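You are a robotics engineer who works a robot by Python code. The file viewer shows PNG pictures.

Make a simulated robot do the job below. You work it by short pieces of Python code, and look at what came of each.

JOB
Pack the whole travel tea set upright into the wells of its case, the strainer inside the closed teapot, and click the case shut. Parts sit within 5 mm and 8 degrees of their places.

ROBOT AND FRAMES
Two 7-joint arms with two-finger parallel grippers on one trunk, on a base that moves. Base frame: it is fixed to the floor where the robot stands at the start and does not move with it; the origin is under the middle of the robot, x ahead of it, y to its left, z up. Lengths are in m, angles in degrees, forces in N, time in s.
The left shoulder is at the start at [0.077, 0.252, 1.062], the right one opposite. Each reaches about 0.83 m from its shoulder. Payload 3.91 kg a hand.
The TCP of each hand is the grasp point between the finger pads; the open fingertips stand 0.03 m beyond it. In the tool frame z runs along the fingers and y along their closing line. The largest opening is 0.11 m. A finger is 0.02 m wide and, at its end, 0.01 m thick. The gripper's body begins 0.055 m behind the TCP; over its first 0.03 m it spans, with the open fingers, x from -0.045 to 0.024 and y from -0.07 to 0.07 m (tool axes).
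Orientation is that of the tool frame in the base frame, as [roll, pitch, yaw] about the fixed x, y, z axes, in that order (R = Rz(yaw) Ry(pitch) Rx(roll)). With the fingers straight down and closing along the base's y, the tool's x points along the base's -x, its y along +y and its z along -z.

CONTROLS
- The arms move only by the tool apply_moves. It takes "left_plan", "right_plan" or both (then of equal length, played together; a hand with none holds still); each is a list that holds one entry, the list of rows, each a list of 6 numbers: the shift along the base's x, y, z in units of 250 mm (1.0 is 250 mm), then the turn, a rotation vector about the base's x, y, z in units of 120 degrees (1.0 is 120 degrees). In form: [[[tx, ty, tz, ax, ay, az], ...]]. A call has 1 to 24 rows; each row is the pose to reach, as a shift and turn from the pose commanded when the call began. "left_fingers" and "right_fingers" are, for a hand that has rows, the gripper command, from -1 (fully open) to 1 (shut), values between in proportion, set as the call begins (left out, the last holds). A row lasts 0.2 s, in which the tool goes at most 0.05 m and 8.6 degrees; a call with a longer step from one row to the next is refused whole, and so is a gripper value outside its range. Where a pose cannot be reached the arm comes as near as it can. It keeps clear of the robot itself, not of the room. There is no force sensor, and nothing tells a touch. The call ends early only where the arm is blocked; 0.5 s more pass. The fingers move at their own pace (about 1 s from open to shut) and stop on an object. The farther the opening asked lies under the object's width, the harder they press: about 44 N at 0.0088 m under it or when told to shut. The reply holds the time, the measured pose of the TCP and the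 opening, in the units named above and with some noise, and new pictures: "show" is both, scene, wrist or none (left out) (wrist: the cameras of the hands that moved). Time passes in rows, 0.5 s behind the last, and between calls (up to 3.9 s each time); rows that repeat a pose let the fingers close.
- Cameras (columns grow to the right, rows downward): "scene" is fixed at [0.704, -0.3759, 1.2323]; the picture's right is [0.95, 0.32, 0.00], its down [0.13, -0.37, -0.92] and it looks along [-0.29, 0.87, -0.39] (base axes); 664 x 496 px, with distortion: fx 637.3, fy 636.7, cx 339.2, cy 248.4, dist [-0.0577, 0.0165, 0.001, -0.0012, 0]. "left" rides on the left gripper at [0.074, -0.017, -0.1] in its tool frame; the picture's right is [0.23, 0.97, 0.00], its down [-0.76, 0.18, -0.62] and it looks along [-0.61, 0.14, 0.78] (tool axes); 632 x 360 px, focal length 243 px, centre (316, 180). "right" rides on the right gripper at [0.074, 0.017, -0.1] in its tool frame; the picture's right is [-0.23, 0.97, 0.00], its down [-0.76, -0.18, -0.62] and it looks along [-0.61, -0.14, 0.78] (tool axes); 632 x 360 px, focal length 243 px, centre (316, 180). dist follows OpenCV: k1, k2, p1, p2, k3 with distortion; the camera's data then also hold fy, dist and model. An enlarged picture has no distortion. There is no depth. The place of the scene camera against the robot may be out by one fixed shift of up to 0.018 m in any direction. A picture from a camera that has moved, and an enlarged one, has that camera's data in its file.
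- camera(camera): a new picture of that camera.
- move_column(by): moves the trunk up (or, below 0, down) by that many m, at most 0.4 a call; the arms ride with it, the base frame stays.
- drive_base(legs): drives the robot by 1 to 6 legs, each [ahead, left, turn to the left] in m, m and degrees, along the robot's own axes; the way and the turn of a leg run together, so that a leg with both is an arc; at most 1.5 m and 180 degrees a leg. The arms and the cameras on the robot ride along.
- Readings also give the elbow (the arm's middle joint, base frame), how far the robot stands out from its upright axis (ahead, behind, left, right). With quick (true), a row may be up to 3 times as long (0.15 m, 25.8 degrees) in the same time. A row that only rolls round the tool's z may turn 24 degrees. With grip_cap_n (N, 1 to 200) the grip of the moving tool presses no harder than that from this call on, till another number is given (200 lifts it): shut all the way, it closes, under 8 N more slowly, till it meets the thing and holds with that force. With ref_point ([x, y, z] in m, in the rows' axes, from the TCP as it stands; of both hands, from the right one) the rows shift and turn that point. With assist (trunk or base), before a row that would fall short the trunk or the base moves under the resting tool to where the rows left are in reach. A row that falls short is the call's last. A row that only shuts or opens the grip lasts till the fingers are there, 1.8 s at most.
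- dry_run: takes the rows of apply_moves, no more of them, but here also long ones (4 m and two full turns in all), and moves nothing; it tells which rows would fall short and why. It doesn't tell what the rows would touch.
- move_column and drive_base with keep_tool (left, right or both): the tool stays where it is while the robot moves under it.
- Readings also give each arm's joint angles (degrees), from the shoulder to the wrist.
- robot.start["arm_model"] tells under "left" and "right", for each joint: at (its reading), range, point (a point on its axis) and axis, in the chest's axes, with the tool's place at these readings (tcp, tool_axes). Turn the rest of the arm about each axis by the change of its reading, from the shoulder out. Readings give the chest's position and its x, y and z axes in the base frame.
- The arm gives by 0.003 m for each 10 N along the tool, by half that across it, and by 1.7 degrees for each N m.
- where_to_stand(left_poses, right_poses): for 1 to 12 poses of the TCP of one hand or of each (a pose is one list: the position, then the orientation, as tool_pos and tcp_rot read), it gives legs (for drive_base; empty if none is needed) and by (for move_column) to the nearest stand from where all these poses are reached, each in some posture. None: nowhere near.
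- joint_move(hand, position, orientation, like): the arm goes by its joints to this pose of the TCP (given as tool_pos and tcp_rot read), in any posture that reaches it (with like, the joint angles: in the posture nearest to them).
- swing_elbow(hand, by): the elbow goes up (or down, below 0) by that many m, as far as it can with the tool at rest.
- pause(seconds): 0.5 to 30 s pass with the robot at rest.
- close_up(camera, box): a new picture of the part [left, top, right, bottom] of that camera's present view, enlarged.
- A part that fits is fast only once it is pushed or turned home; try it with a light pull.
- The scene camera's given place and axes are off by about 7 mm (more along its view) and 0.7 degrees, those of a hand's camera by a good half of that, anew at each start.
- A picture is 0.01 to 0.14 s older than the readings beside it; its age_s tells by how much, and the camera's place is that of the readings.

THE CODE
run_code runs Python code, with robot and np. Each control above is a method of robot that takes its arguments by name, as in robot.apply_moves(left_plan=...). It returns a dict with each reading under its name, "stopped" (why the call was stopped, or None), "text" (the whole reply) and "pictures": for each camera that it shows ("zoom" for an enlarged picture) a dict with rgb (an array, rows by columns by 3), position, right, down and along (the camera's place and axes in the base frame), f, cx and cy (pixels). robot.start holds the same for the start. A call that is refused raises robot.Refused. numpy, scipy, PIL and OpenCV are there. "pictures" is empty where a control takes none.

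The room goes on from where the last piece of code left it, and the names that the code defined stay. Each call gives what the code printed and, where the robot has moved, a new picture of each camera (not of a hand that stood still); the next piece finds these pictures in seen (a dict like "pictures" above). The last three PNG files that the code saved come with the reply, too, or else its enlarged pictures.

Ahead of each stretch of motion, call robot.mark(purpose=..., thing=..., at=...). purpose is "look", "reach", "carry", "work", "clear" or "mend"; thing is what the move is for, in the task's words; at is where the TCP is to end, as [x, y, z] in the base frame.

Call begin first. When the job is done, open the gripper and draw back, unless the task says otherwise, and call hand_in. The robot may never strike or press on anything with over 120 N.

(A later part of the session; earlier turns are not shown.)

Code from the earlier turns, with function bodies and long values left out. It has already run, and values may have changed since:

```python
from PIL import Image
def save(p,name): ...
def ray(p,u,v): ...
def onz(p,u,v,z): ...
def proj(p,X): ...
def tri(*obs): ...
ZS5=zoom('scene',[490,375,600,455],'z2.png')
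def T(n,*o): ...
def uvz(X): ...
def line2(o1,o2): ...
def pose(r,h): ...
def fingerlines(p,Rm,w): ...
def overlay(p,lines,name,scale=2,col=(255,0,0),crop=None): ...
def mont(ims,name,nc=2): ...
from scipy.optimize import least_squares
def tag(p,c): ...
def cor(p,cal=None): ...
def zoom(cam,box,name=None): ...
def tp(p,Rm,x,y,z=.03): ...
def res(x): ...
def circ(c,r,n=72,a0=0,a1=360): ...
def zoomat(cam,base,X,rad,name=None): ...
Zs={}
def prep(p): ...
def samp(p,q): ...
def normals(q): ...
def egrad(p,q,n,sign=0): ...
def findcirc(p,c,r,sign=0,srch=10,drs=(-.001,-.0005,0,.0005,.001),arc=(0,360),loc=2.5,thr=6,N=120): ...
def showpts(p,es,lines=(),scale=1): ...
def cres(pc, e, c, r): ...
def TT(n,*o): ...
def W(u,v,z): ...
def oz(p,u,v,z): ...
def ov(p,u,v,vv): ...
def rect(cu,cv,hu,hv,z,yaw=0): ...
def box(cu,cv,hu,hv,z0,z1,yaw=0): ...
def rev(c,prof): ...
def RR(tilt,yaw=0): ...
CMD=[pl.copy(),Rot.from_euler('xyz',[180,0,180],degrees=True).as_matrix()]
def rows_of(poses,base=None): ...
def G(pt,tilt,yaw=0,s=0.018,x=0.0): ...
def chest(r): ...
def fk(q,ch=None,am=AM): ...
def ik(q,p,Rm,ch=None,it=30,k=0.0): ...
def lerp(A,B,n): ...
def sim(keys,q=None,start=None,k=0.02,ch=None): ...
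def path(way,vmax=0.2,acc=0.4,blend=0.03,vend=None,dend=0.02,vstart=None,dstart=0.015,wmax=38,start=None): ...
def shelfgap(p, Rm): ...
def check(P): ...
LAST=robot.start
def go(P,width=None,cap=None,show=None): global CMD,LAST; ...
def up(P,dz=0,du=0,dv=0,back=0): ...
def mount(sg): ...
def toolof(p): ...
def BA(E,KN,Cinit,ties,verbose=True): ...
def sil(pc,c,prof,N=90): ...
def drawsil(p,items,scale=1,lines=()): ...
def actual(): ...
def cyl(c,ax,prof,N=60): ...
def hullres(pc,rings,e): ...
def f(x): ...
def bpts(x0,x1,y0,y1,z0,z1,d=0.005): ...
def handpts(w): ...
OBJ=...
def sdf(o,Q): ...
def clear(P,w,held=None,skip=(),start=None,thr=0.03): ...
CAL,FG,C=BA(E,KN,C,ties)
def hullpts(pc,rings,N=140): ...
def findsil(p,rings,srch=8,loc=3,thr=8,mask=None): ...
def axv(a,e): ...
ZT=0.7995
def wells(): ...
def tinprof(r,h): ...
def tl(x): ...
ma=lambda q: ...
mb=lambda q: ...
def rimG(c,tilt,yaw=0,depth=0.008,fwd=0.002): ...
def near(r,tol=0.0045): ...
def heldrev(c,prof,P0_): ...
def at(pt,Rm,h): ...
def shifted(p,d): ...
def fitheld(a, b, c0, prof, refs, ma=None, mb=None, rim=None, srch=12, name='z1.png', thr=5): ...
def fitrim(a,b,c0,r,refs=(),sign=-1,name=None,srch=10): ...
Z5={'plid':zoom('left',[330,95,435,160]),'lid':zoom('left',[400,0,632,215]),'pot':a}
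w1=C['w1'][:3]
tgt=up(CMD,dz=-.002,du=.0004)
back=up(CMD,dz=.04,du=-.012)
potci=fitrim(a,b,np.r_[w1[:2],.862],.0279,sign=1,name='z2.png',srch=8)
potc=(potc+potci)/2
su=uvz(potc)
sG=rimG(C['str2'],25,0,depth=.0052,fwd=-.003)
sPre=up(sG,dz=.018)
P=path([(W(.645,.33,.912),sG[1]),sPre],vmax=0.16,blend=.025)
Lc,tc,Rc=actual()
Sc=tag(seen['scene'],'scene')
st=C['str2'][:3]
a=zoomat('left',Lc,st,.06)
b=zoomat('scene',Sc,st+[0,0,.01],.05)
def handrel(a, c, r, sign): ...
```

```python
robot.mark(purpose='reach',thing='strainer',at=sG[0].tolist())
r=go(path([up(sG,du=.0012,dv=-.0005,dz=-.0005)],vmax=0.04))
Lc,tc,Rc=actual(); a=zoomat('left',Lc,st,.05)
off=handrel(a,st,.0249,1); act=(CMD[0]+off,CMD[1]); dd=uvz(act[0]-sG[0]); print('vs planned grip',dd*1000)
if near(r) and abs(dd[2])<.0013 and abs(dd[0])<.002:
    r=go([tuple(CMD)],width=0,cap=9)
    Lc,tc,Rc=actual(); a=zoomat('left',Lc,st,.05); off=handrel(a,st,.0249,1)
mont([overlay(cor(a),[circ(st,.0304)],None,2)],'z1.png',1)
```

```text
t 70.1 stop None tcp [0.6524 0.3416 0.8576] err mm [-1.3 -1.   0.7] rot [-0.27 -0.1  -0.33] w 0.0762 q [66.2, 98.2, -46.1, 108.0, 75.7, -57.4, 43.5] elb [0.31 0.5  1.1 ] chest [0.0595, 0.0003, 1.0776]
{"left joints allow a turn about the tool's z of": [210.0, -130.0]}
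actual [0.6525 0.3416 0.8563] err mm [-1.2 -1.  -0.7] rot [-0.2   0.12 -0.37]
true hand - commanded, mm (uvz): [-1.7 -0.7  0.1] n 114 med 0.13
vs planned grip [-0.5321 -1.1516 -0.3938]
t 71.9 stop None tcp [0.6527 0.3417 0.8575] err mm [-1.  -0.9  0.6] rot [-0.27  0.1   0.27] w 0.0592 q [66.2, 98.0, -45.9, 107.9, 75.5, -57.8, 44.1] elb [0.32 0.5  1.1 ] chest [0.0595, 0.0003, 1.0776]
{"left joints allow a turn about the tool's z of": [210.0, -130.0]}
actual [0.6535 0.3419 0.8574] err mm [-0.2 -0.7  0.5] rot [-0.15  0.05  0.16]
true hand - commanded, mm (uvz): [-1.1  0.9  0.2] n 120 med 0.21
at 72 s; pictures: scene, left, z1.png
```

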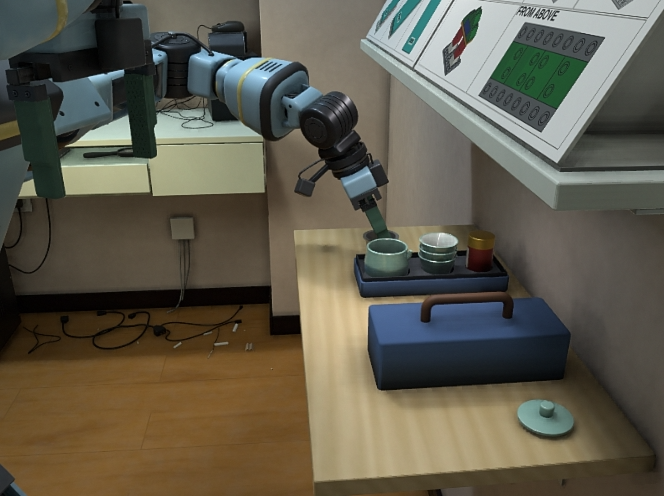

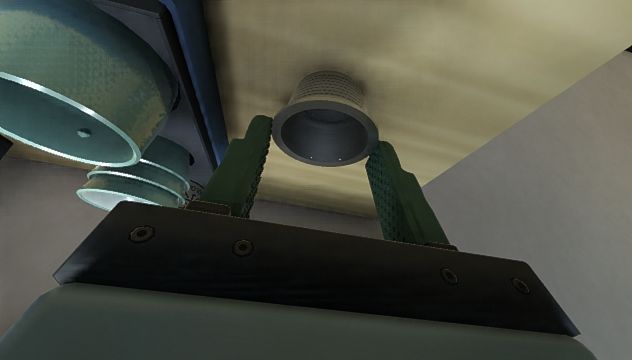

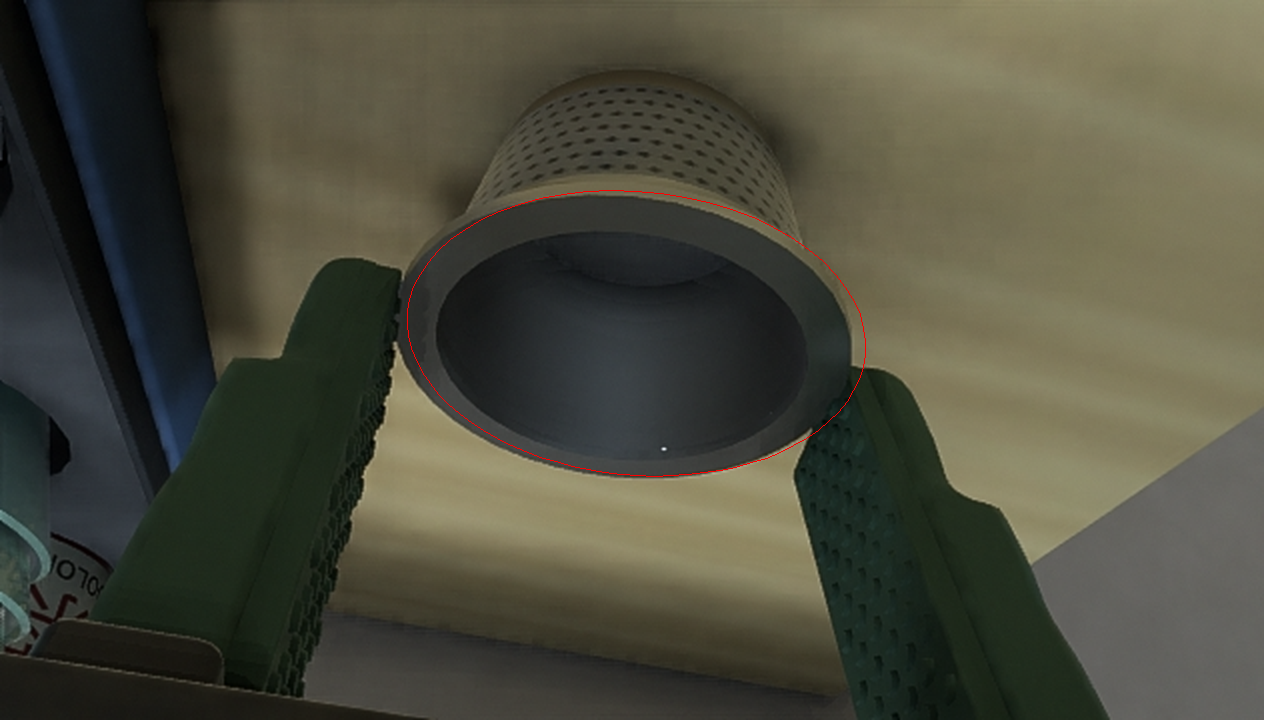

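```python
act=(CMD[0]+off,CMD[1]); STRP=[(-.0317,.0205),(-.002,.0262),(-.002,.0304),(0,.0304)]
hr=act[1].T@(st-act[0]); hr[1]=0; held=heldrev(act[0]+act[1]@hr,[(st[2]+z,r) for z,r in STRP],act)
Rm=CMD[1]
hov=at([potc[0],potc[1],.8635+.0317],Rm,hr)
way=[at(W(.653,.335,.906),Rm,hr),at([potc[0],potc[1],.906],Rm,hr),hov]
P=path(way,vmax=0.15,blend=[.035,.01],acc=.35,vstart=.06,dstart=.008); check(P); clear(P,.059,held,skip=('str',))
robot.mark(purpose='carry',thing='strainer',at=at([potc[0],potc[1],.867],Rm,hr)[0].tolist())
r=go(P)
Lc,tc,Rc=actual(); Sc=tag(seen['scene'],'scene')
a=zoomat('left',Lc,potc+[0,0,.012],.05); b=zoomat('scene',Sc,potc+[0,0,.012],.05)
cc=CMD[0]+CMD[1]@hr
def fitflange(a,b,c0,circs,refs,name='z1.png',srch=12):
    ea=[(r,findcirc(a,c0+[0,0,dz],r,sign=sg,srch=srch,drs=(0,)),dz) for r,sg,dz in circs]; eb=[(r,findcirc(b,c0+[0,0,dz],r,sign=sg,srch=srch,drs=(0,)),dz) for r,sg,dz in circs]
    er=[(c,rr,findcirc(a,c,rr,sign=sg,srch=6,drs=(0,),thr=6)) for c,rr,sg in refs]
    def f(x):
        pa=cor(shifted(a,x[3:])); return np.concatenate([cres(pa,e,x[:3]+[0,0,dz],r)/2 for r,e,dz in ea]+[cres(cor(b),e,x[:3]+[0,0,dz],r)/2 for r,e,dz in eb]+[x[3:]/.0008]+[cres(pa,e,c,rr)/2 for c,rr,e in er])
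    s=least_squares(f,np.r_[c0,0,0,0],x_scale=.01,loss='cauchy',f_scale=.6); print('centre',uvz(s.x[:3]),'shot',np.round(uvz(s.x[3:])*1000,1),'med',round(float(np.median(np.abs(s.fun)))*2,2))
    ls=[circ(s.x[:3]+[0,0,dz],r) for r,_,dz in circs]+[circ(c,rr) for c,rr,_ in refs]
    mont([showpts(shifted(a,s.x[3:]),[e for _,e,_ in ea]+[e for _,_,e in er],ls),showpts(b,[e for _,e,_ in eb],ls)],name)
    return s.x[:3]
ct=fitflange(a,b,cc,[(.0249,1,0),(.0304,0,0)],[(potc,.0279,1)]); print(uvz(potc))
```

```text
9 rows; shelf gap 0.034; every row is in reach
clear mm: [(2, 'held', 'pot', np.int64(8)), (3, 'held', 'table', np.int64(0)), (11, 'held', 'spout', np.int64(8)), (28, 'fing', 'pot', np.int64(8)), (28, 'held', 'cupC', np.int64(8)), (29, 'fing', 'case', np.int64(0)), (29, 'fing', 'table', np.int64(0))]
t 74.2 stop None tcp [0.6421 0.2246 0.9224] err mm [-1.1 -0.7  1.3] rot [-0.27  0.1   0.27] w 0.0592 q [73.5, 78.2, -30.4, 116.2, 66.3, -90.2, 55.0] elb [0.38 0.46 1.02] chest [0.0596, 0.0003, 1.0776]
{"left joints allow a turn about the tool's z of": [220.0, -130.0]}
actual [0.6431 0.2249 0.9222] err mm [-0.1 -0.5  1.1] rot [-0.18 -0.01  0.17]
centre [0.6483 0.2239 0.8957] shot [-1.3 -0.6 -0.6] med 0.18
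[0.6497 0.2253 0.8616]
at 74 s; pictures: scene, left, z1.png
```

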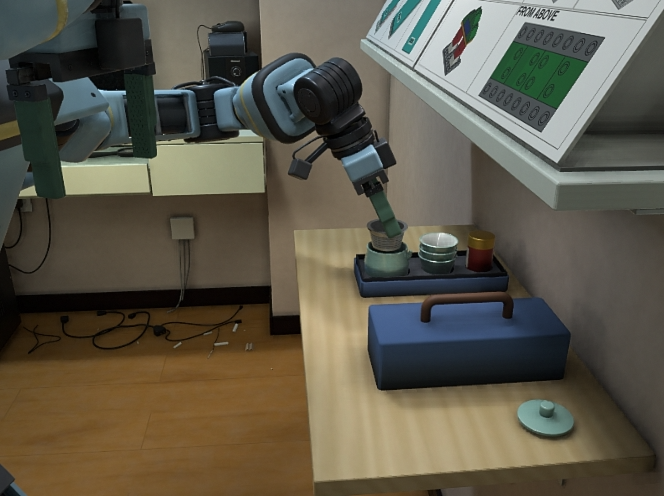

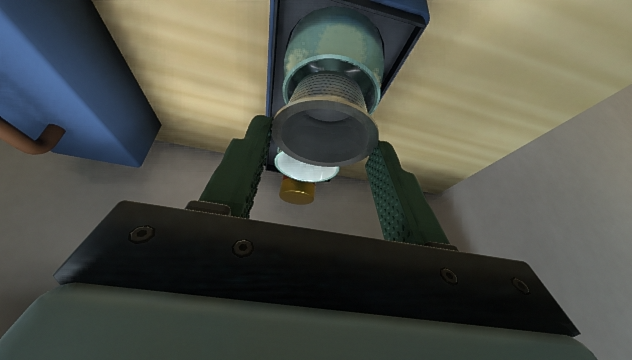

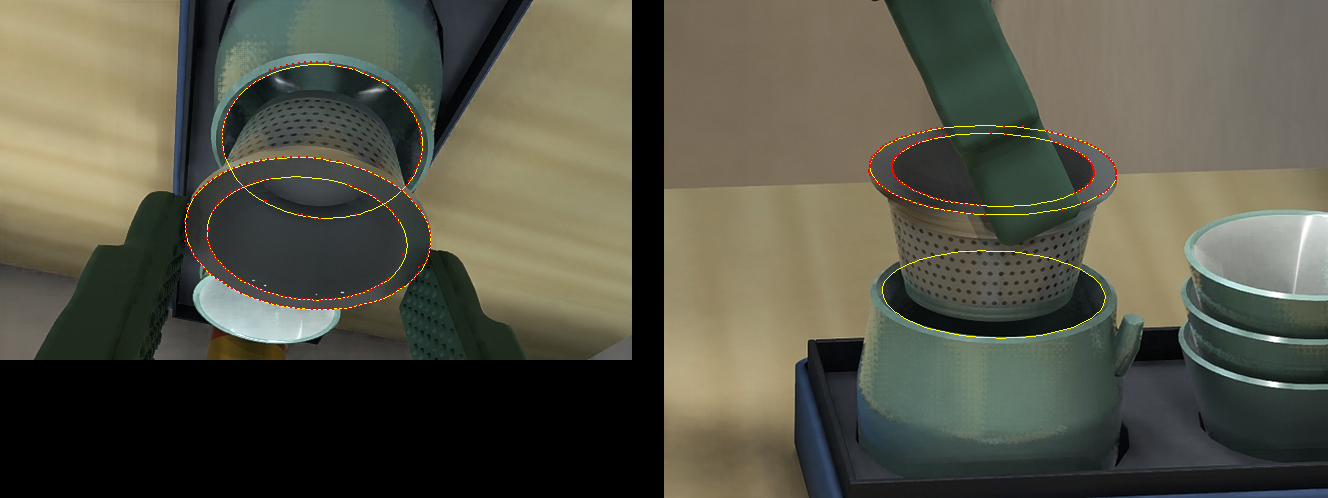

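```python
d=uvz(potc-ct)
tgt=up(CMD,du=d[0],dv=d[1],dz=0.8672-ct[2])
robot.mark(purpose='carry',thing='strainer',at=tgt[0].tolist())
r=go(path([up(CMD,du=d[0],dv=d[1],dz=-.012),tgt],vmax=0.04,vend=0.02,dend=.006,blend=.006))
Lc,tc,Rc=actual(); Sc=tag(seen['scene'],'scene')
a=zoomat('left',Lc,potc,.05); b=zoomat('scene',Sc,potc,.04)
ct=fitflange(a,b,np.r_[potc[:2],.8675],[(.0249,1,0),(.0304,0,0)],[],srch=8); print(uvz(potc))
```

```text
t 75.6 stop None tcp [0.6439 0.2262 0.8925] err mm [-0.7 -0.6 -0.1] rot [-0.27  0.1   0.27] w 0.0592 q [69.6, 78.9, -31.6, 116.0, 64.3, -85.3, 55.8] elb [0.37 0.46 1.02] chest [0.0594, 0.0003, 1.0776]
{"left joints allow a turn about the tool's z of": [230.0, -140.0]}
actual [0.6442 0.2262 0.8934] err mm [-0.4 -0.6  0.8] rot [-0.18  0.15  0.17]
centre [0.6498 0.2259 0.8678] shot [-0.8  0.1  0.2] med 0.21
[0.6497 0.2253 0.8616]
at 76 s; pictures: scene, left, z1.png
```

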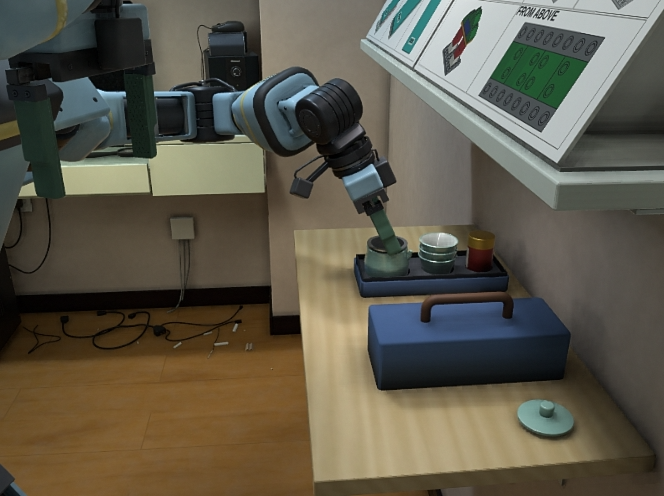

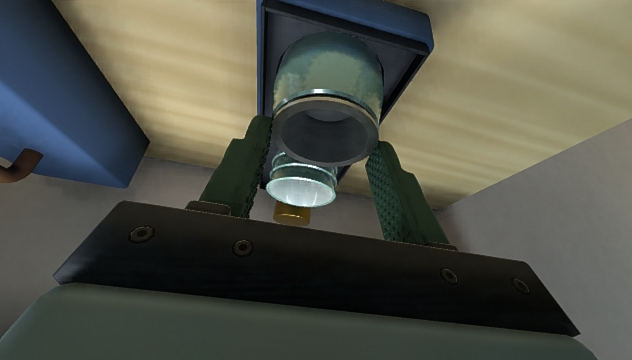

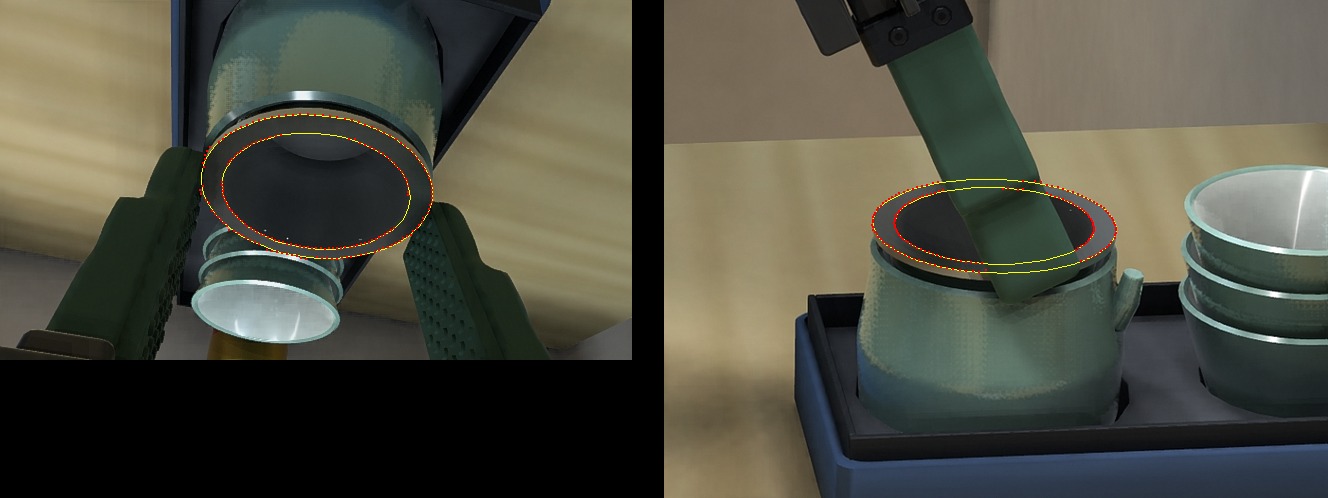

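```python
back=up(CMD,dz=.025,du=-.012)
robot.mark(purpose='clear',thing='strainer',at=back[0].tolist())
r=go([tuple(CMD)]*2+path([back],vmax=0.12),width=0.074)
Lc,tc,Rc=actual(); Sc=tag(seen['scene'],'scene')
a=zoomat('left',Lc,potc,.05); b=zoomat('scene',Sc,potc,.04)
strc=fitflange(a,b,np.r_[potc[:2],.8638],[(.0249,1,0),(.0304,0,0)],[],srch=8); print(uvz(potc))
kt=TT('knob',(ZS5,343,187),(Zs['plid','R'],313,187))
pz=zoom('scene',[505,385,590,449])
LIDP=[(.004,.0295),(.0075,.0295),(.0095,.009)]; KNOB=[(.0095,.0078),(.0195,.0078),(.0212,.0065)]
mont([overlay(cor(p),[circ([kt[0],kt[1],ZT+z],r_) for z,r_ in LIDP+KNOB],None,1) for p in (pz,Z5['plid'],Zs['plid','R'])]+[Image.fromarray(Z5['plid']['rgb'])],'z2.png')
```

```text
t 77.3 stop None tcp [0.6309 0.226  0.9182] err mm [-1.7 -0.9  0.6] rot [-0.27  0.1   0.27] w 0.0742 q [71.3, 80.3, -29.8, 118.6, 67.0, -88.5, 56.7] elb [0.37 0.47 1.03] chest [0.0594, 0.0003, 1.0776]
{"left joints allow a turn about the tool's z of": [230.0, -130.0]}
actual [0.6314 0.2265 0.9189] err mm [-1.3 -0.3  1.2] rot [-0.12  0.08  0.12]
centre [0.6501 0.226  0.8634] shot [-0.2 -0.7 -0.7] med 0.17
[0.6497 0.2253 0.8616]
knob [0.7449 0.2116 0.82  ] [ 0.7654 -0.1177  0.82  ] [0.3 0.3]
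at 77 s; pictures: scene, left, z1.png, z2.png
```

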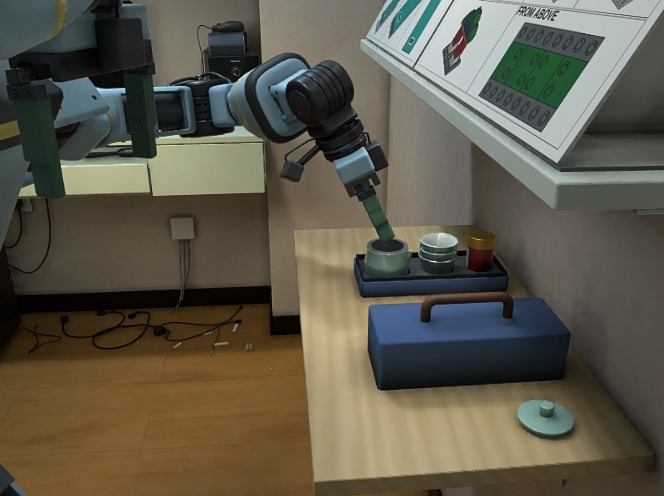

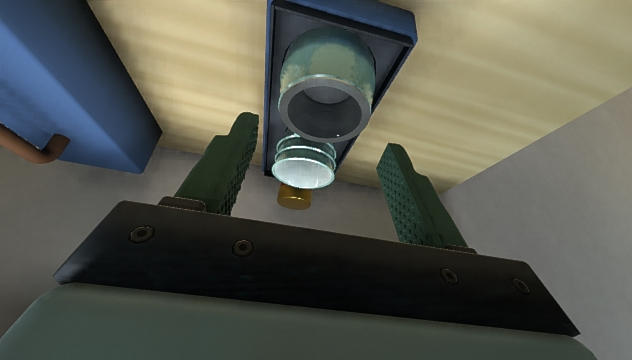

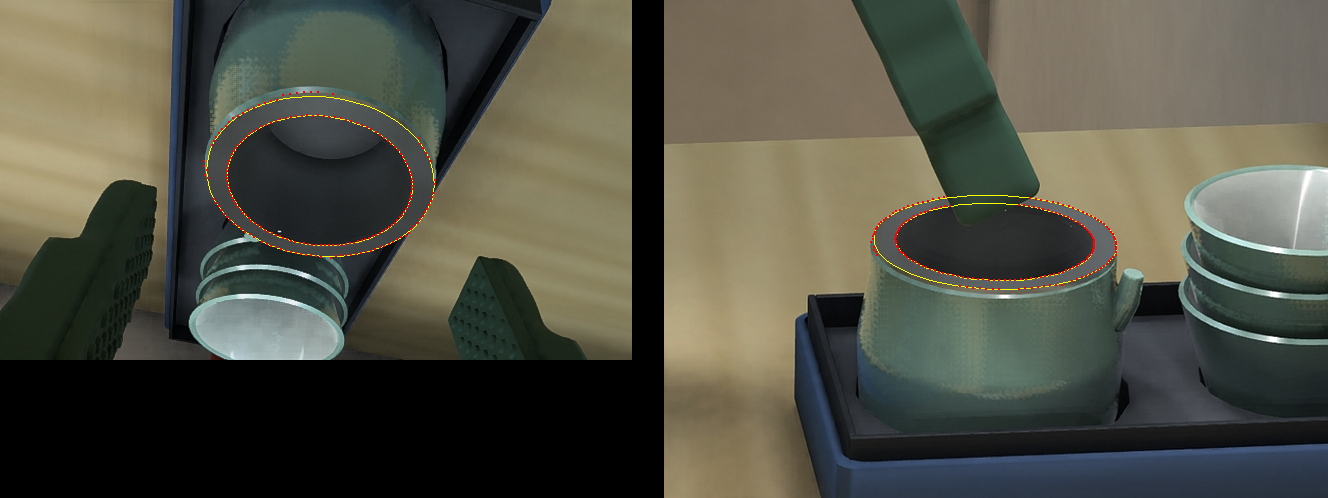

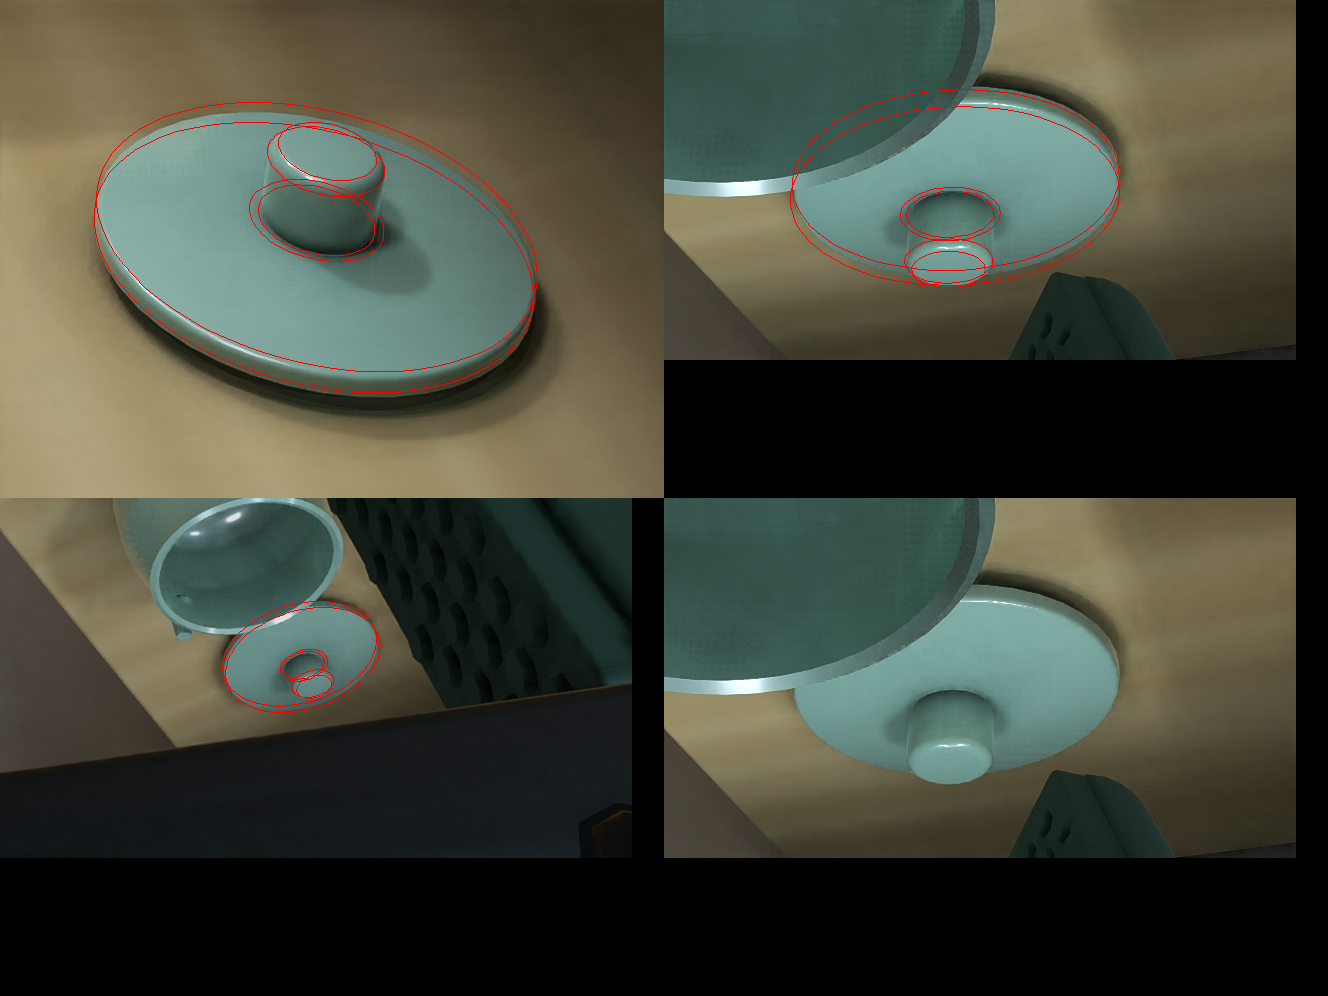

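```python
OBJ.pop('str'); OBJ['pot']=('cyl',.6499,.2257,.0335,ZT,.8636); OBJ['plid']=('cyl',.7654,-.1177,.0295,ZT,.807); OBJ['knob']=('cyl',.7654,-.1177,.008,ZT,.8203)
kt=np.r_[kt[:2],.8203]
kG=rimG(kt,32,-8,depth=.009,fwd=-.002); kPre=up(kG,dz=.022,du=-.004)
way=[(W(.60,.10,.93),RR(30,-5)),(W(.615,-.09,.925),kG[1]),(W(.72,-.118,.882),kG[1]),kPre]
P=path(way,vmax=0.22,blend=[.06,.06,.03]); check(P); clear(P,.05); clear([kG],.04,start=kPre)
sim(P[2::3]+[kG],q=np.array(LAST['left_joint angles']),ch=chest(LAST),k=0)
```

```text
14 rows; shelf gap 0.024; every row is in reach
clear mm: [(16, 'fing', 'handle', np.int64(7)), (22, 'fing', 'knob', np.int64(13)), (23, 'fing', 'pot', np.int64(0)), (24, 'fing', 'lid', np.int64(9)), (26, 'fing', 'plid', np.int64(13))]
clear mm: [(4, 'fing', 'plid', np.int64(0)), (12, 'fing', 'knob', np.int64(0)), (13, 'fing', 'table', np.int64(0)), (15, 'body', 'lid', np.int64(0))]
[0.6153 0.1595 0.9242] [ 77.  69. -33. 124.  60. -98.  62.] 0.0 elb [0.4  0.43 0.99] wr [0.527 0.164 1.092]
[0.6055 0.0305 0.9282] [  89.   46.  -44.  121.   47. -110.   68.] 0.0 elb [0.47 0.31 0.95] wr [0.509 0.041 1.091]
[ 0.6331 -0.0855  0.9175] [  96.   28.  -53.  102.   38. -107.   66.] 0.0 elb [0.49 0.21 0.95] wr [ 0.534 -0.072  1.079]
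[ 0.7246 -0.1163  0.8787] [ 99.  22. -56.  76.  35. -90.  56.] 0.0 elb [0.49 0.16 0.96] wr [ 0.625 -0.102  1.04 ]
[ 0.7561 -0.1164  0.842 ] [ 99.  19. -56.  65.  34. -82.  52.] 0.0 elb [0.49 0.15 0.95] wr [ 0.656 -0.102  1.003]
at 77 s; pictures: scene
```

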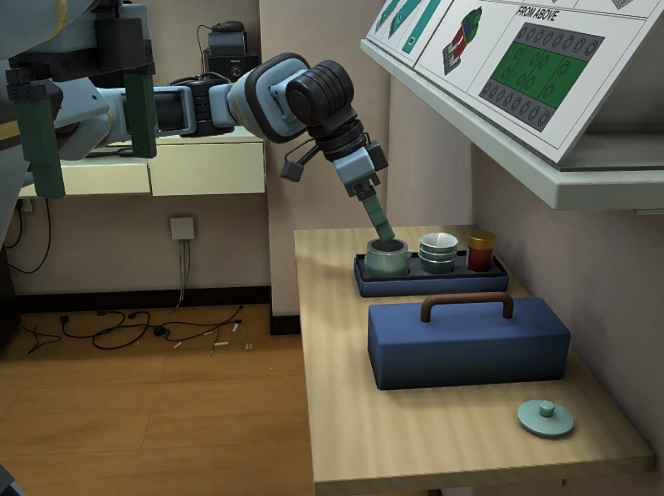

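```python
kG=rimG(kt,34,-5,depth=.009,fwd=-.002); kPre=up(kG,dz=.022,du=-.004)
way=[(W(.60,.10,.932),RR(38,-18)),(W(.61,-.095,.928),RR(40,-18)),(W(.72,-.12,.88),RR(36,-7)),kPre]
P=path(way,vmax=0.21,blend=[.06,.06,.03]); check(P); clear(P,.05); clear([kG],.04,start=kPre)
robot.mark(purpose='reach',thing='teapot lid',at=kG[0].tolist())
r=go(P,width=0.04)
Lc,tc,Rc=actual(); Sc=tag(seen['scene'],'scene')
a=zoomat('left',Lc,kt-[0,0,.005],.05); b=zoomat('scene',Sc,kt+[0,0,.01],.04)
LIDP=[(.0032,.0291),(.006,.0291)]; KNOB=[(.0095,.0078),(.0193,.0078),(.0208,.0065)]
mont([overlay(cor(p),[circ([kt[0],kt[1],ZT+z],r_) for z,r_ in LIDP+KNOB]+fingerlines(*CMD,.042),None,1) for p in (a,b)],'z1.png')
```

```text
15 rows; shelf gap 0.036; every row is in reach
clear mm: [(19, 'fing', 'handle', np.int64(7)), (22, 'fing', 'knob', np.int64(14)), (23, 'fing', 'pot', np.int64(0)), (26, 'fing', 'plid', np.int64(14)), (28, 'fing', 'lid', np.int64(14))]
clear mm: [(4, 'fing', 'plid', np.int64(0)), (12, 'fing', 'knob', np.int64(0)), (13, 'body', 'lid', np.int64(0)), (13, 'fing', 'table', np.int64(0))]
t 80.6 stop None tcp [ 0.7495 -0.1179  0.8643] err mm [-1.4 -1.1  0.5] rot [ 0.17 -0.02 -0.29] w 0.0402 q [98.7, 18.2, -52.9, 68.7, 29.0, -87.2, 54.0] elb [0.49 0.15 0.95] chest [0.0601, 0.0012, 1.0729]
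{"left joints allow a turn about the tool's z of": [240.0, -160.0]}
actual [ 0.7499 -0.1194  0.8648] err mm [-1.1 -2.6  1. ] rot [ 0.16  0.14 -0.28]
at 81 s; pictures: scene, left, z1.png
```

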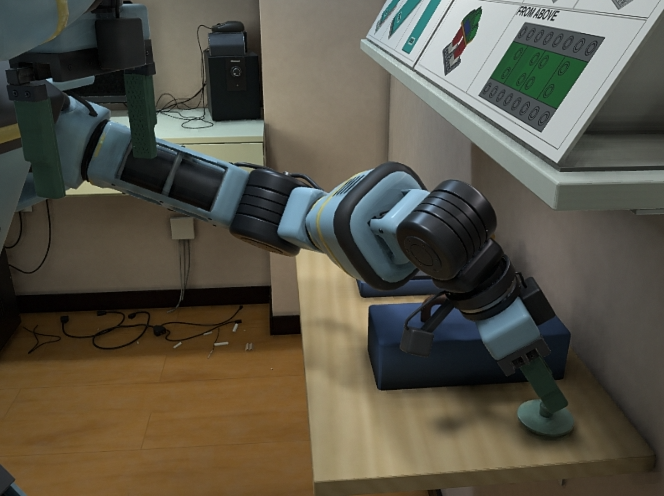

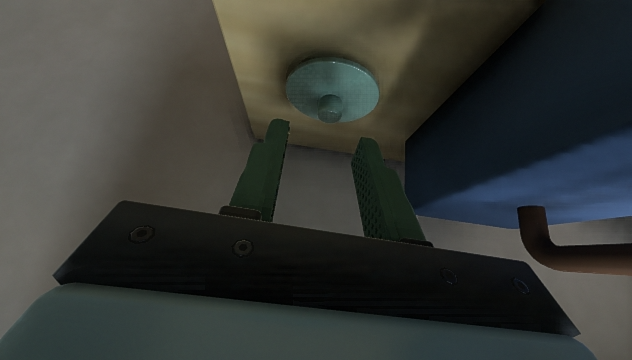

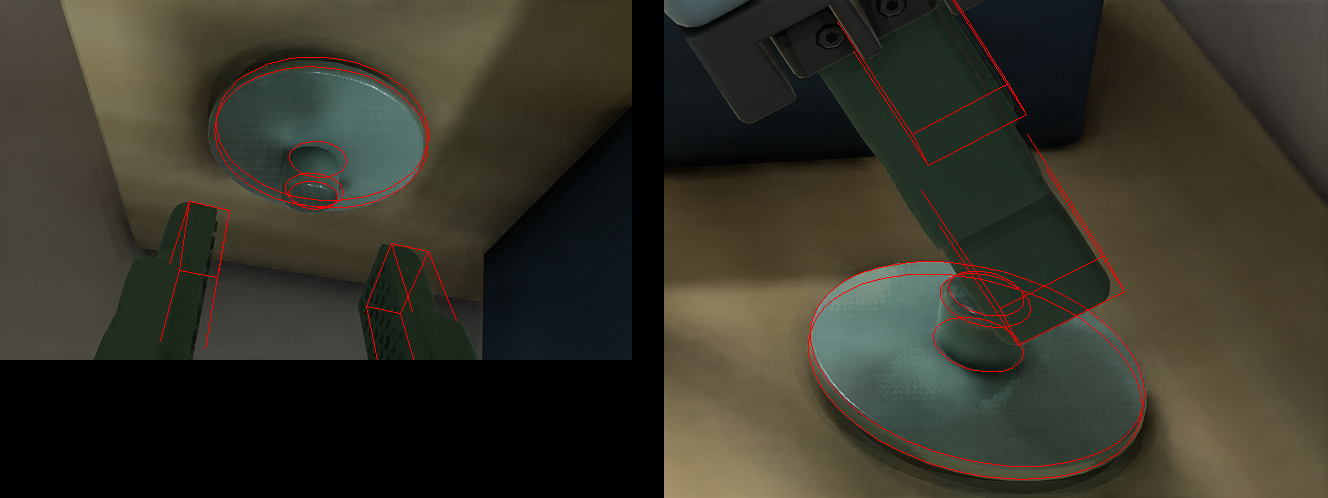

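```python
LID3=[(-.0176,.0288),(-.0168,.0292),(-.0155,.0292),(-.0146,.0285),(-.0015,.0078),(0,.0065)]
def handrel_lid(a,c):
    rg=lambda x:cyl(c+x,[0,0,1],LID3[:4]); e=findsil(a,rg(np.zeros(3)),srch=10,thr=7,mask=None)
    s=least_squares(lambda x:np.r_[hullres(cor(a),rg(x),e)/1.5,x/.002],np.zeros(3),x_scale=.01,loss='cauchy',f_scale=.6)
    t,Rm=toolof(a); off=t-s.x-CMD[0]; print('true hand - commanded, mm:',np.round(uvz(off)*1000,1),len(e),round(float(np.median(np.abs(s.fun)))*1.5,2)); return off,e
off,e=handrel_lid(a,kt)
robot.mark(purpose='reach',thing='teapot lid',at=kG[0].tolist())
r=go(path([up(kG,du=.0013,dv=.0014,dz=-.0003)],vmax=0.04))
Lc,tc,Rc=actual(); Sc=tag(seen['scene'],'scene')
a=zoomat('left',Lc,kt-[0,0,.008],.04); b=zoomat('scene',Sc,kt,.04)
off,e=handrel_lid(a,kt); print(uvz(CMD[0]+off-kG[0])*1000)
mont([overlay(cor(p),[circ([kt[0],kt[1],ZT+z],r_) for z,r_ in LIDP+KNOB]+fingerlines(*kG,.042),None,1) for p in (a,b)],'z1.png')
```

```text
true hand - commanded, mm: [ 0.8 -1.1 -1.7] 117 0.27
t 81.8 stop None tcp [ 0.7568 -0.1154  0.8418] err mm [ 0.6 -0.   0.3] rot [-0.01 -0.1  -0.1 ] w 0.0402 q [97.9, 18.7, -54.7, 66.7, 29.4, -83.6, 54.5] elb [0.48 0.15 0.94] chest [0.0587, 0.0002, 1.072]
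{"left joints allow a turn about the tool's z of": [240.0, -160.0]}
actual [ 0.7574 -0.1144  0.8415] err mm [1.1 1.  0.1] rot [ 0.12  0.08 -0.16]
true hand - commanded, mm: [ 1.9  0.6 -2. ] 120 0.35
[ 3.2278  2.02   -2.2592]
at 82 s; pictures: scene, left, z1.png
```

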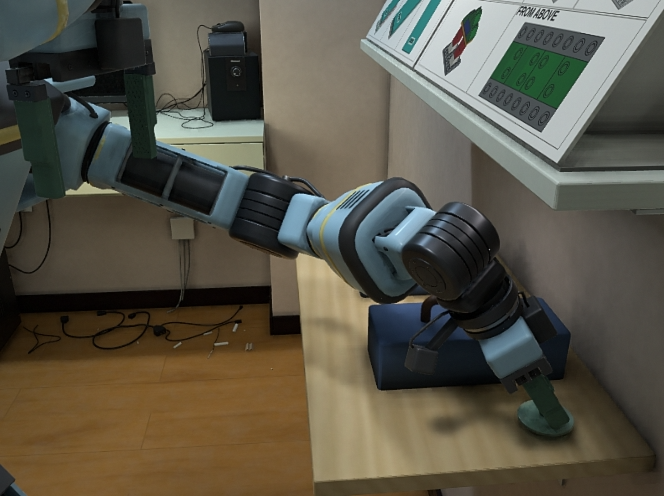

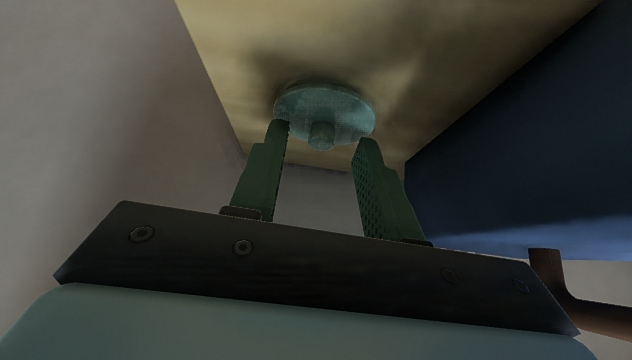

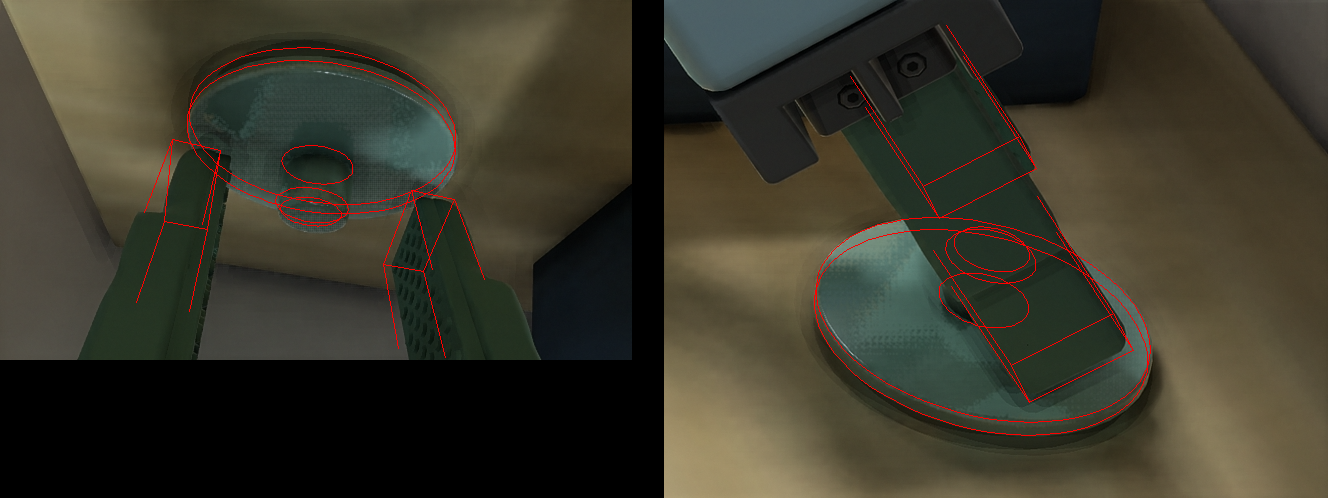

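```python
tg=up(CMD,du=-.001,dv=-.0017,dz=.0012)
r=go([tg,tg,tg,tg,tg],width=0,cap=15)
Lc,tc,Rc=actual(); Sc=tag(seen['scene'],'scene')
a=zoomat('left',Lc,kt-[0,0,.008],.04); b=zoomat('scene',Sc,kt,.04)
off,e=handrel_lid(a,kt); print(uvz(CMD[0]+off-kG[0])*1000)
mont([overlay(cor(p),[circ([kt[0],kt[1],ZT+z],r_) for z,r_ in LIDP],None,1) for p in (a,b)],'z1.png')
```

```text
t 83.3 stop None tcp [ 0.7551 -0.1175  0.8423] err mm [-0.1 -0.4 -0.4] rot [-0.01 -0.1  -0.1 ] w 0.0195 q [97.9, 18.6, -54.6, 67.0, 29.3, -84.0, 54.7] elb [0.48 0.15 0.94] chest [0.0587, 0.0002, 1.072]
{"left joints allow a turn about the tool's z of": [250.0, -160.0]}
actual [ 0.7551 -0.1162  0.843 ] err mm [-0.1  0.9  0.3] rot [ 0.17 -0.05 -0.22]
true hand - commanded, mm: [ 1.1  0.7 -2. ] 110 0.29
[ 1.4361  0.4261 -1.0536]
at 84 s; pictures: scene, left, z1.png
```

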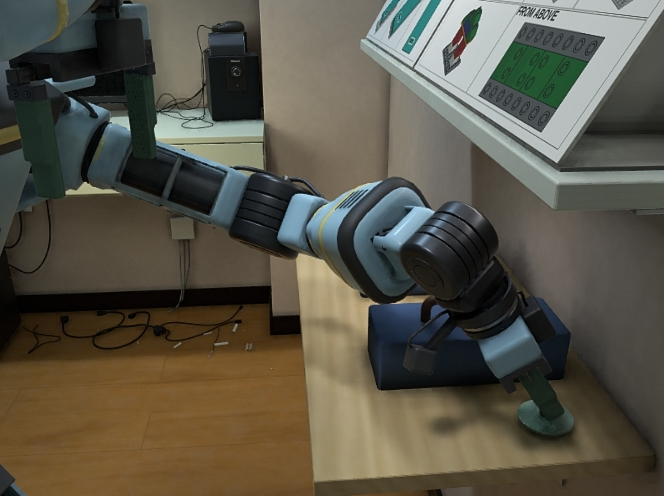

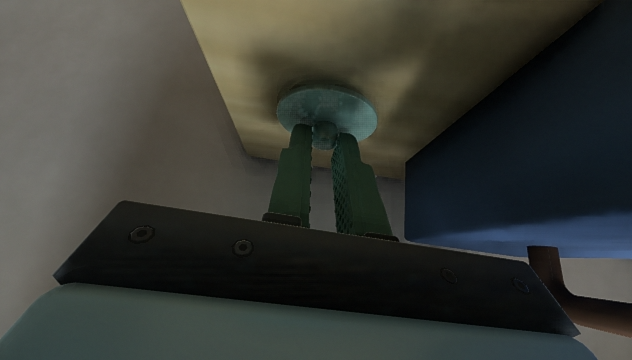

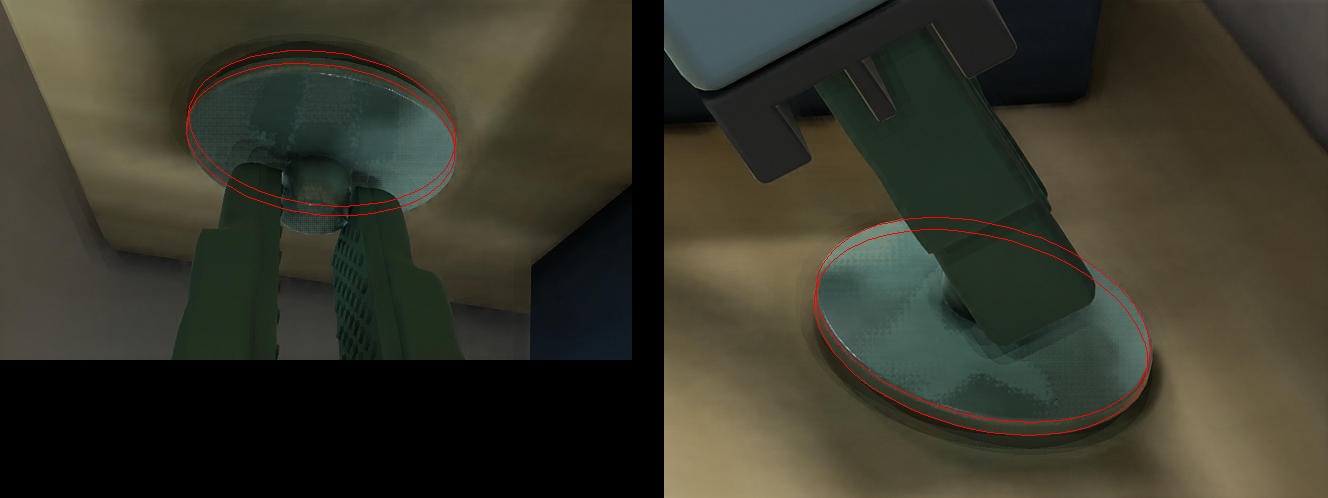

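```python
act=(CMD[0]+off,CMD[1]); hr=act[1].T@(kt-act[0]); hr[1]=0
held=heldrev(act[0]+act[1]@hr,[(kt[2]-.022,.024),(kt[2]-.0176,.0295),(kt[2]-.014,.0295)],act)
Rm=RR(34,-5)
hov=at([strc[0],strc[1],.8634+.0176+.011],Rm,hr)
way=[at(W(.745,-.12,.855),CMD[1],hr),at(W(.605,-.105,.905),RR(34,-22),hr),at(W(.595,.08,.908),RR(34,-25),hr),at([strc[0],strc[1],.903],Rm,hr),hov]
P=path(way,vmax=0.2,blend=[.025,.05,.06,.012],acc=.4,vstart=.06,dstart=.008); check(P); clear(P,.016,held,skip=('plid','knob'))
sim(P[2::3],q=np.array(LAST['left_joint angles']),ch=chest(LAST),k=0)
```

```text
17 rows; shelf gap 0.030; every row is in reach
clear mm: [(4, 'held', 'table', np.int64(0)), (6, 'held', 'pot', np.int64(16)), (11, 'held', 'spout', np.int64(16)), (15, 'fing', 'table', np.int64(0)), (16, 'body', 'lid', np.int64(0)), (18, 'fing', 'pot', np.int64(16)), (20, 'held', 'cupC', np.int64(16)), (22, 'held', 'lid', np.int64(7)), (23, 'held', 'handle', np.int64(8))]
[ 0.7175 -0.1168  0.8818] [ 98.  21. -54.  79.  31. -92.  57.] 0.0 elb [0.49 0.16 0.95] wr [ 0.612 -0.103  1.039]
[ 0.6157 -0.0978  0.9185] [  94.   29.  -51.  107.   39. -103.   57.] 0.0 elb [0.48 0.21 0.94] wr [ 0.516 -0.062  1.076]
[ 0.5913 -0.0016  0.927 ] [  87.   45.  -43.  123.   48. -102.   54.] 0.0 elb [0.46 0.31 0.94] wr [0.494 0.041 1.085]
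[0.5991 0.1122 0.9272] [ 76.  67. -31. 129.  58. -91.  51.] 0.0 elb [0.41 0.42 0.97] wr [0.5   0.149 1.085]
[0.6354 0.2119 0.9239] [ 66.  83. -26. 123.  62. -79.  54.] 0.0 elb [0.36 0.48 1.03] wr [0.53  0.225 1.081]
at 84 s; pictures: scene
```

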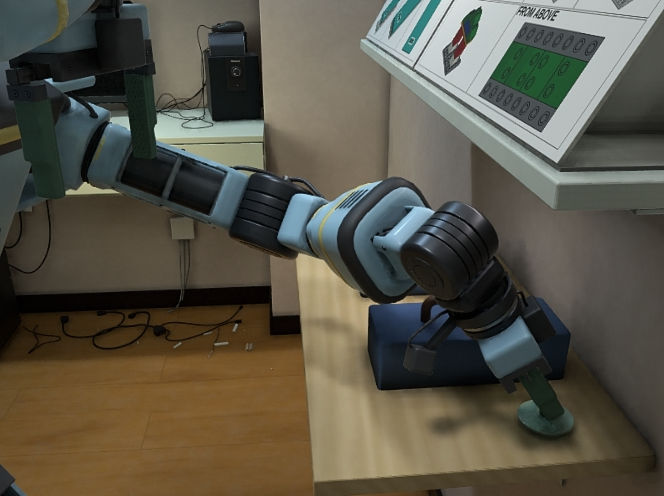

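```python
robot.mark(purpose='carry',thing='teapot lid',at=at([strc[0],strc[1],.8634+.0176],Rm,hr)[0].tolist())
r=go(P)
Lc,tc,Rc=actual(); Sc=tag(seen['scene'],'scene')
a=zoomat('left',Lc,strc+[0,0,.008],.045); b=zoomat('scene',Sc,strc+[0,0,.008],.04)
cc=CMD[0]+CMD[1]@hr
mont([overlay(cor(p),cyl(cc,[0,0,1],[LID3[0],LID3[3]])+[circ(strc,.0249),circ(strc,.0304)],None,1) for p in (a,b)]+[Image.fromarray(p['rgb']) for p in (a,b)],'z1.png')
```

```text
t 87.5 stop None tcp [0.6421 0.2254 0.9105] err mm [ 1.  -1.4 -1.9] rot [-0.   0.   0.1] w 0.014 q [62.8, 85.7, -26.8, 122.2, 60.9, -75.1, 56.3] elb [0.35 0.48 1.04] chest [0.0588, 0.0002, 1.0719]
{"left joints allow a turn about the tool's z of": [230.0, -150.0]}
actual [0.6419 0.2255 0.9113] err mm [ 0.8 -1.2 -1.1] rot [-0.02 -0.02  0.02]
at 88 s; pictures: scene, left, z1.png
```

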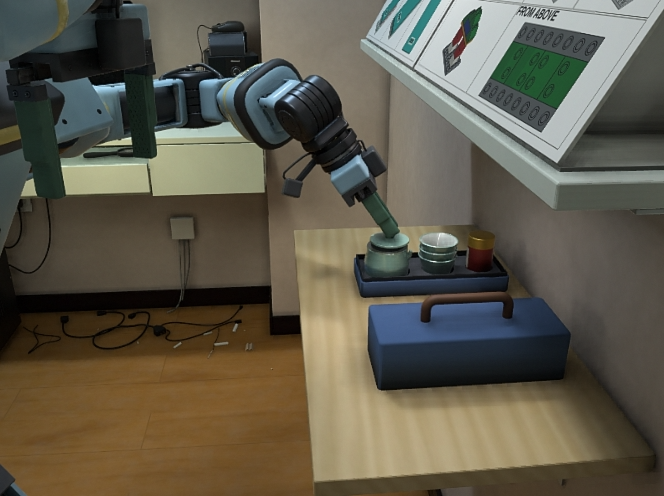

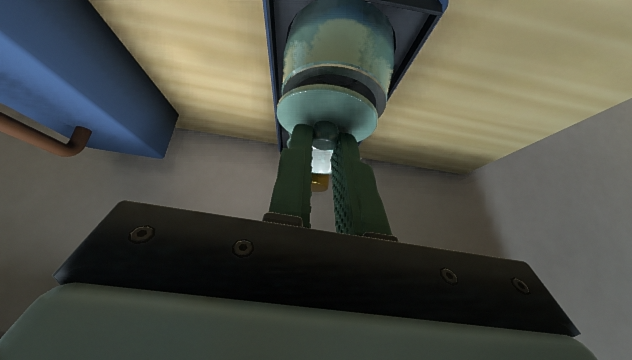

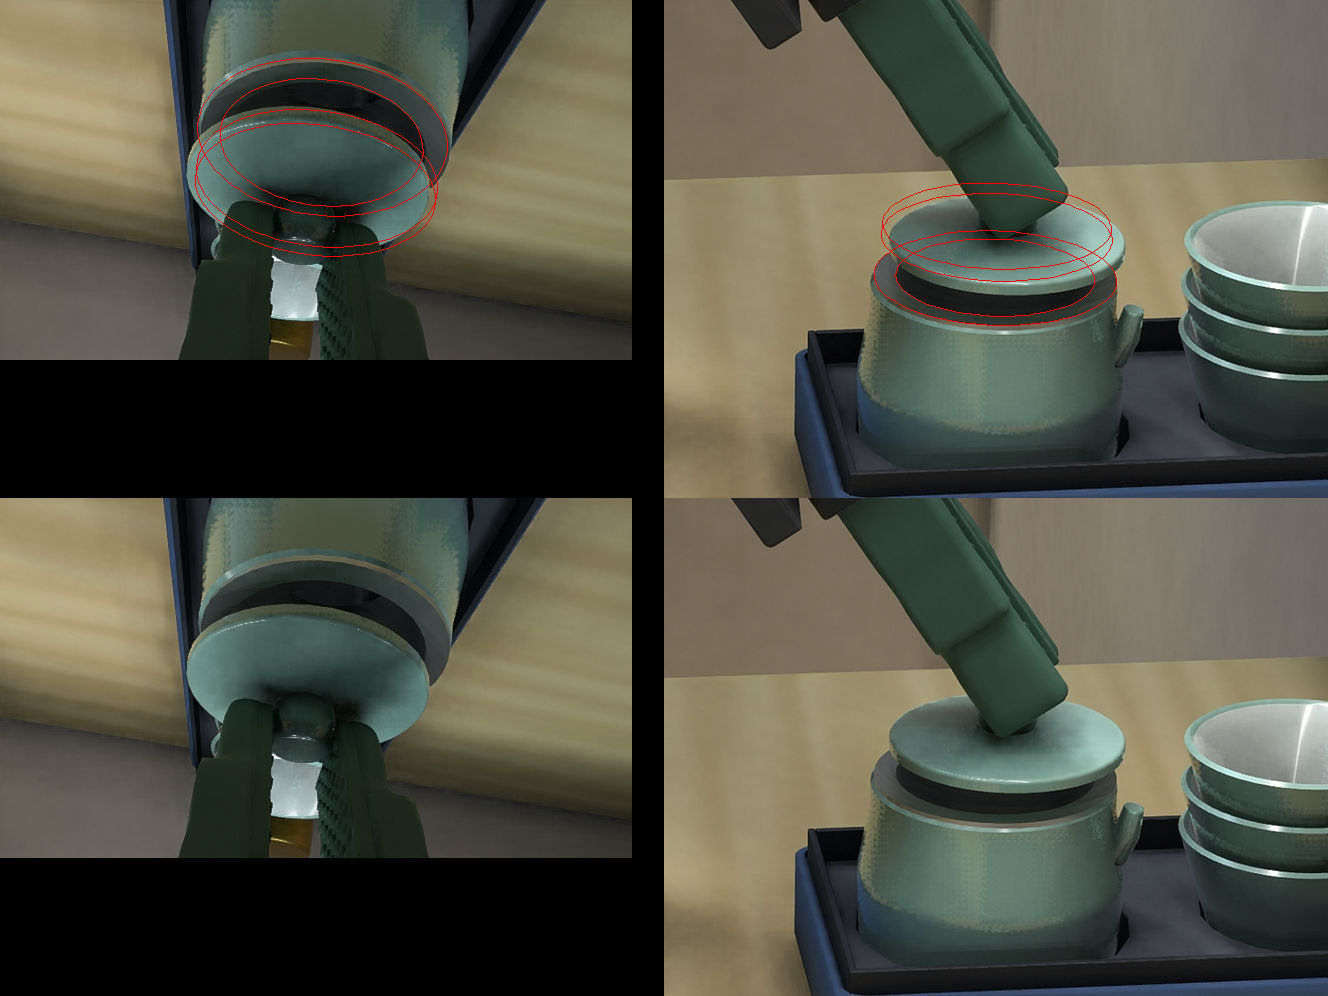

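```python
ct,cax=fitheld(a,b,cc+W(.002,-.0015,-.002),LID3[:4],[(strc,.0304,0)],srch=8,mb=lambda q:~((q[:,0]>290)&(q[:,0]<410)&(q[:,1]<230)),ma=lambda q:q[:,1]<215); print(uvz(strc))
```

```text
top [0.6519 0.2233 0.8894] bottom [0.6521 0.2234 0.8718] lean deg [-0.7 -0.1] shot mm [ 0.4 -0.7 -1.2] med 0.59
[0.6501 0.226  0.8634]
at 88 s; pictures: z1.png
```

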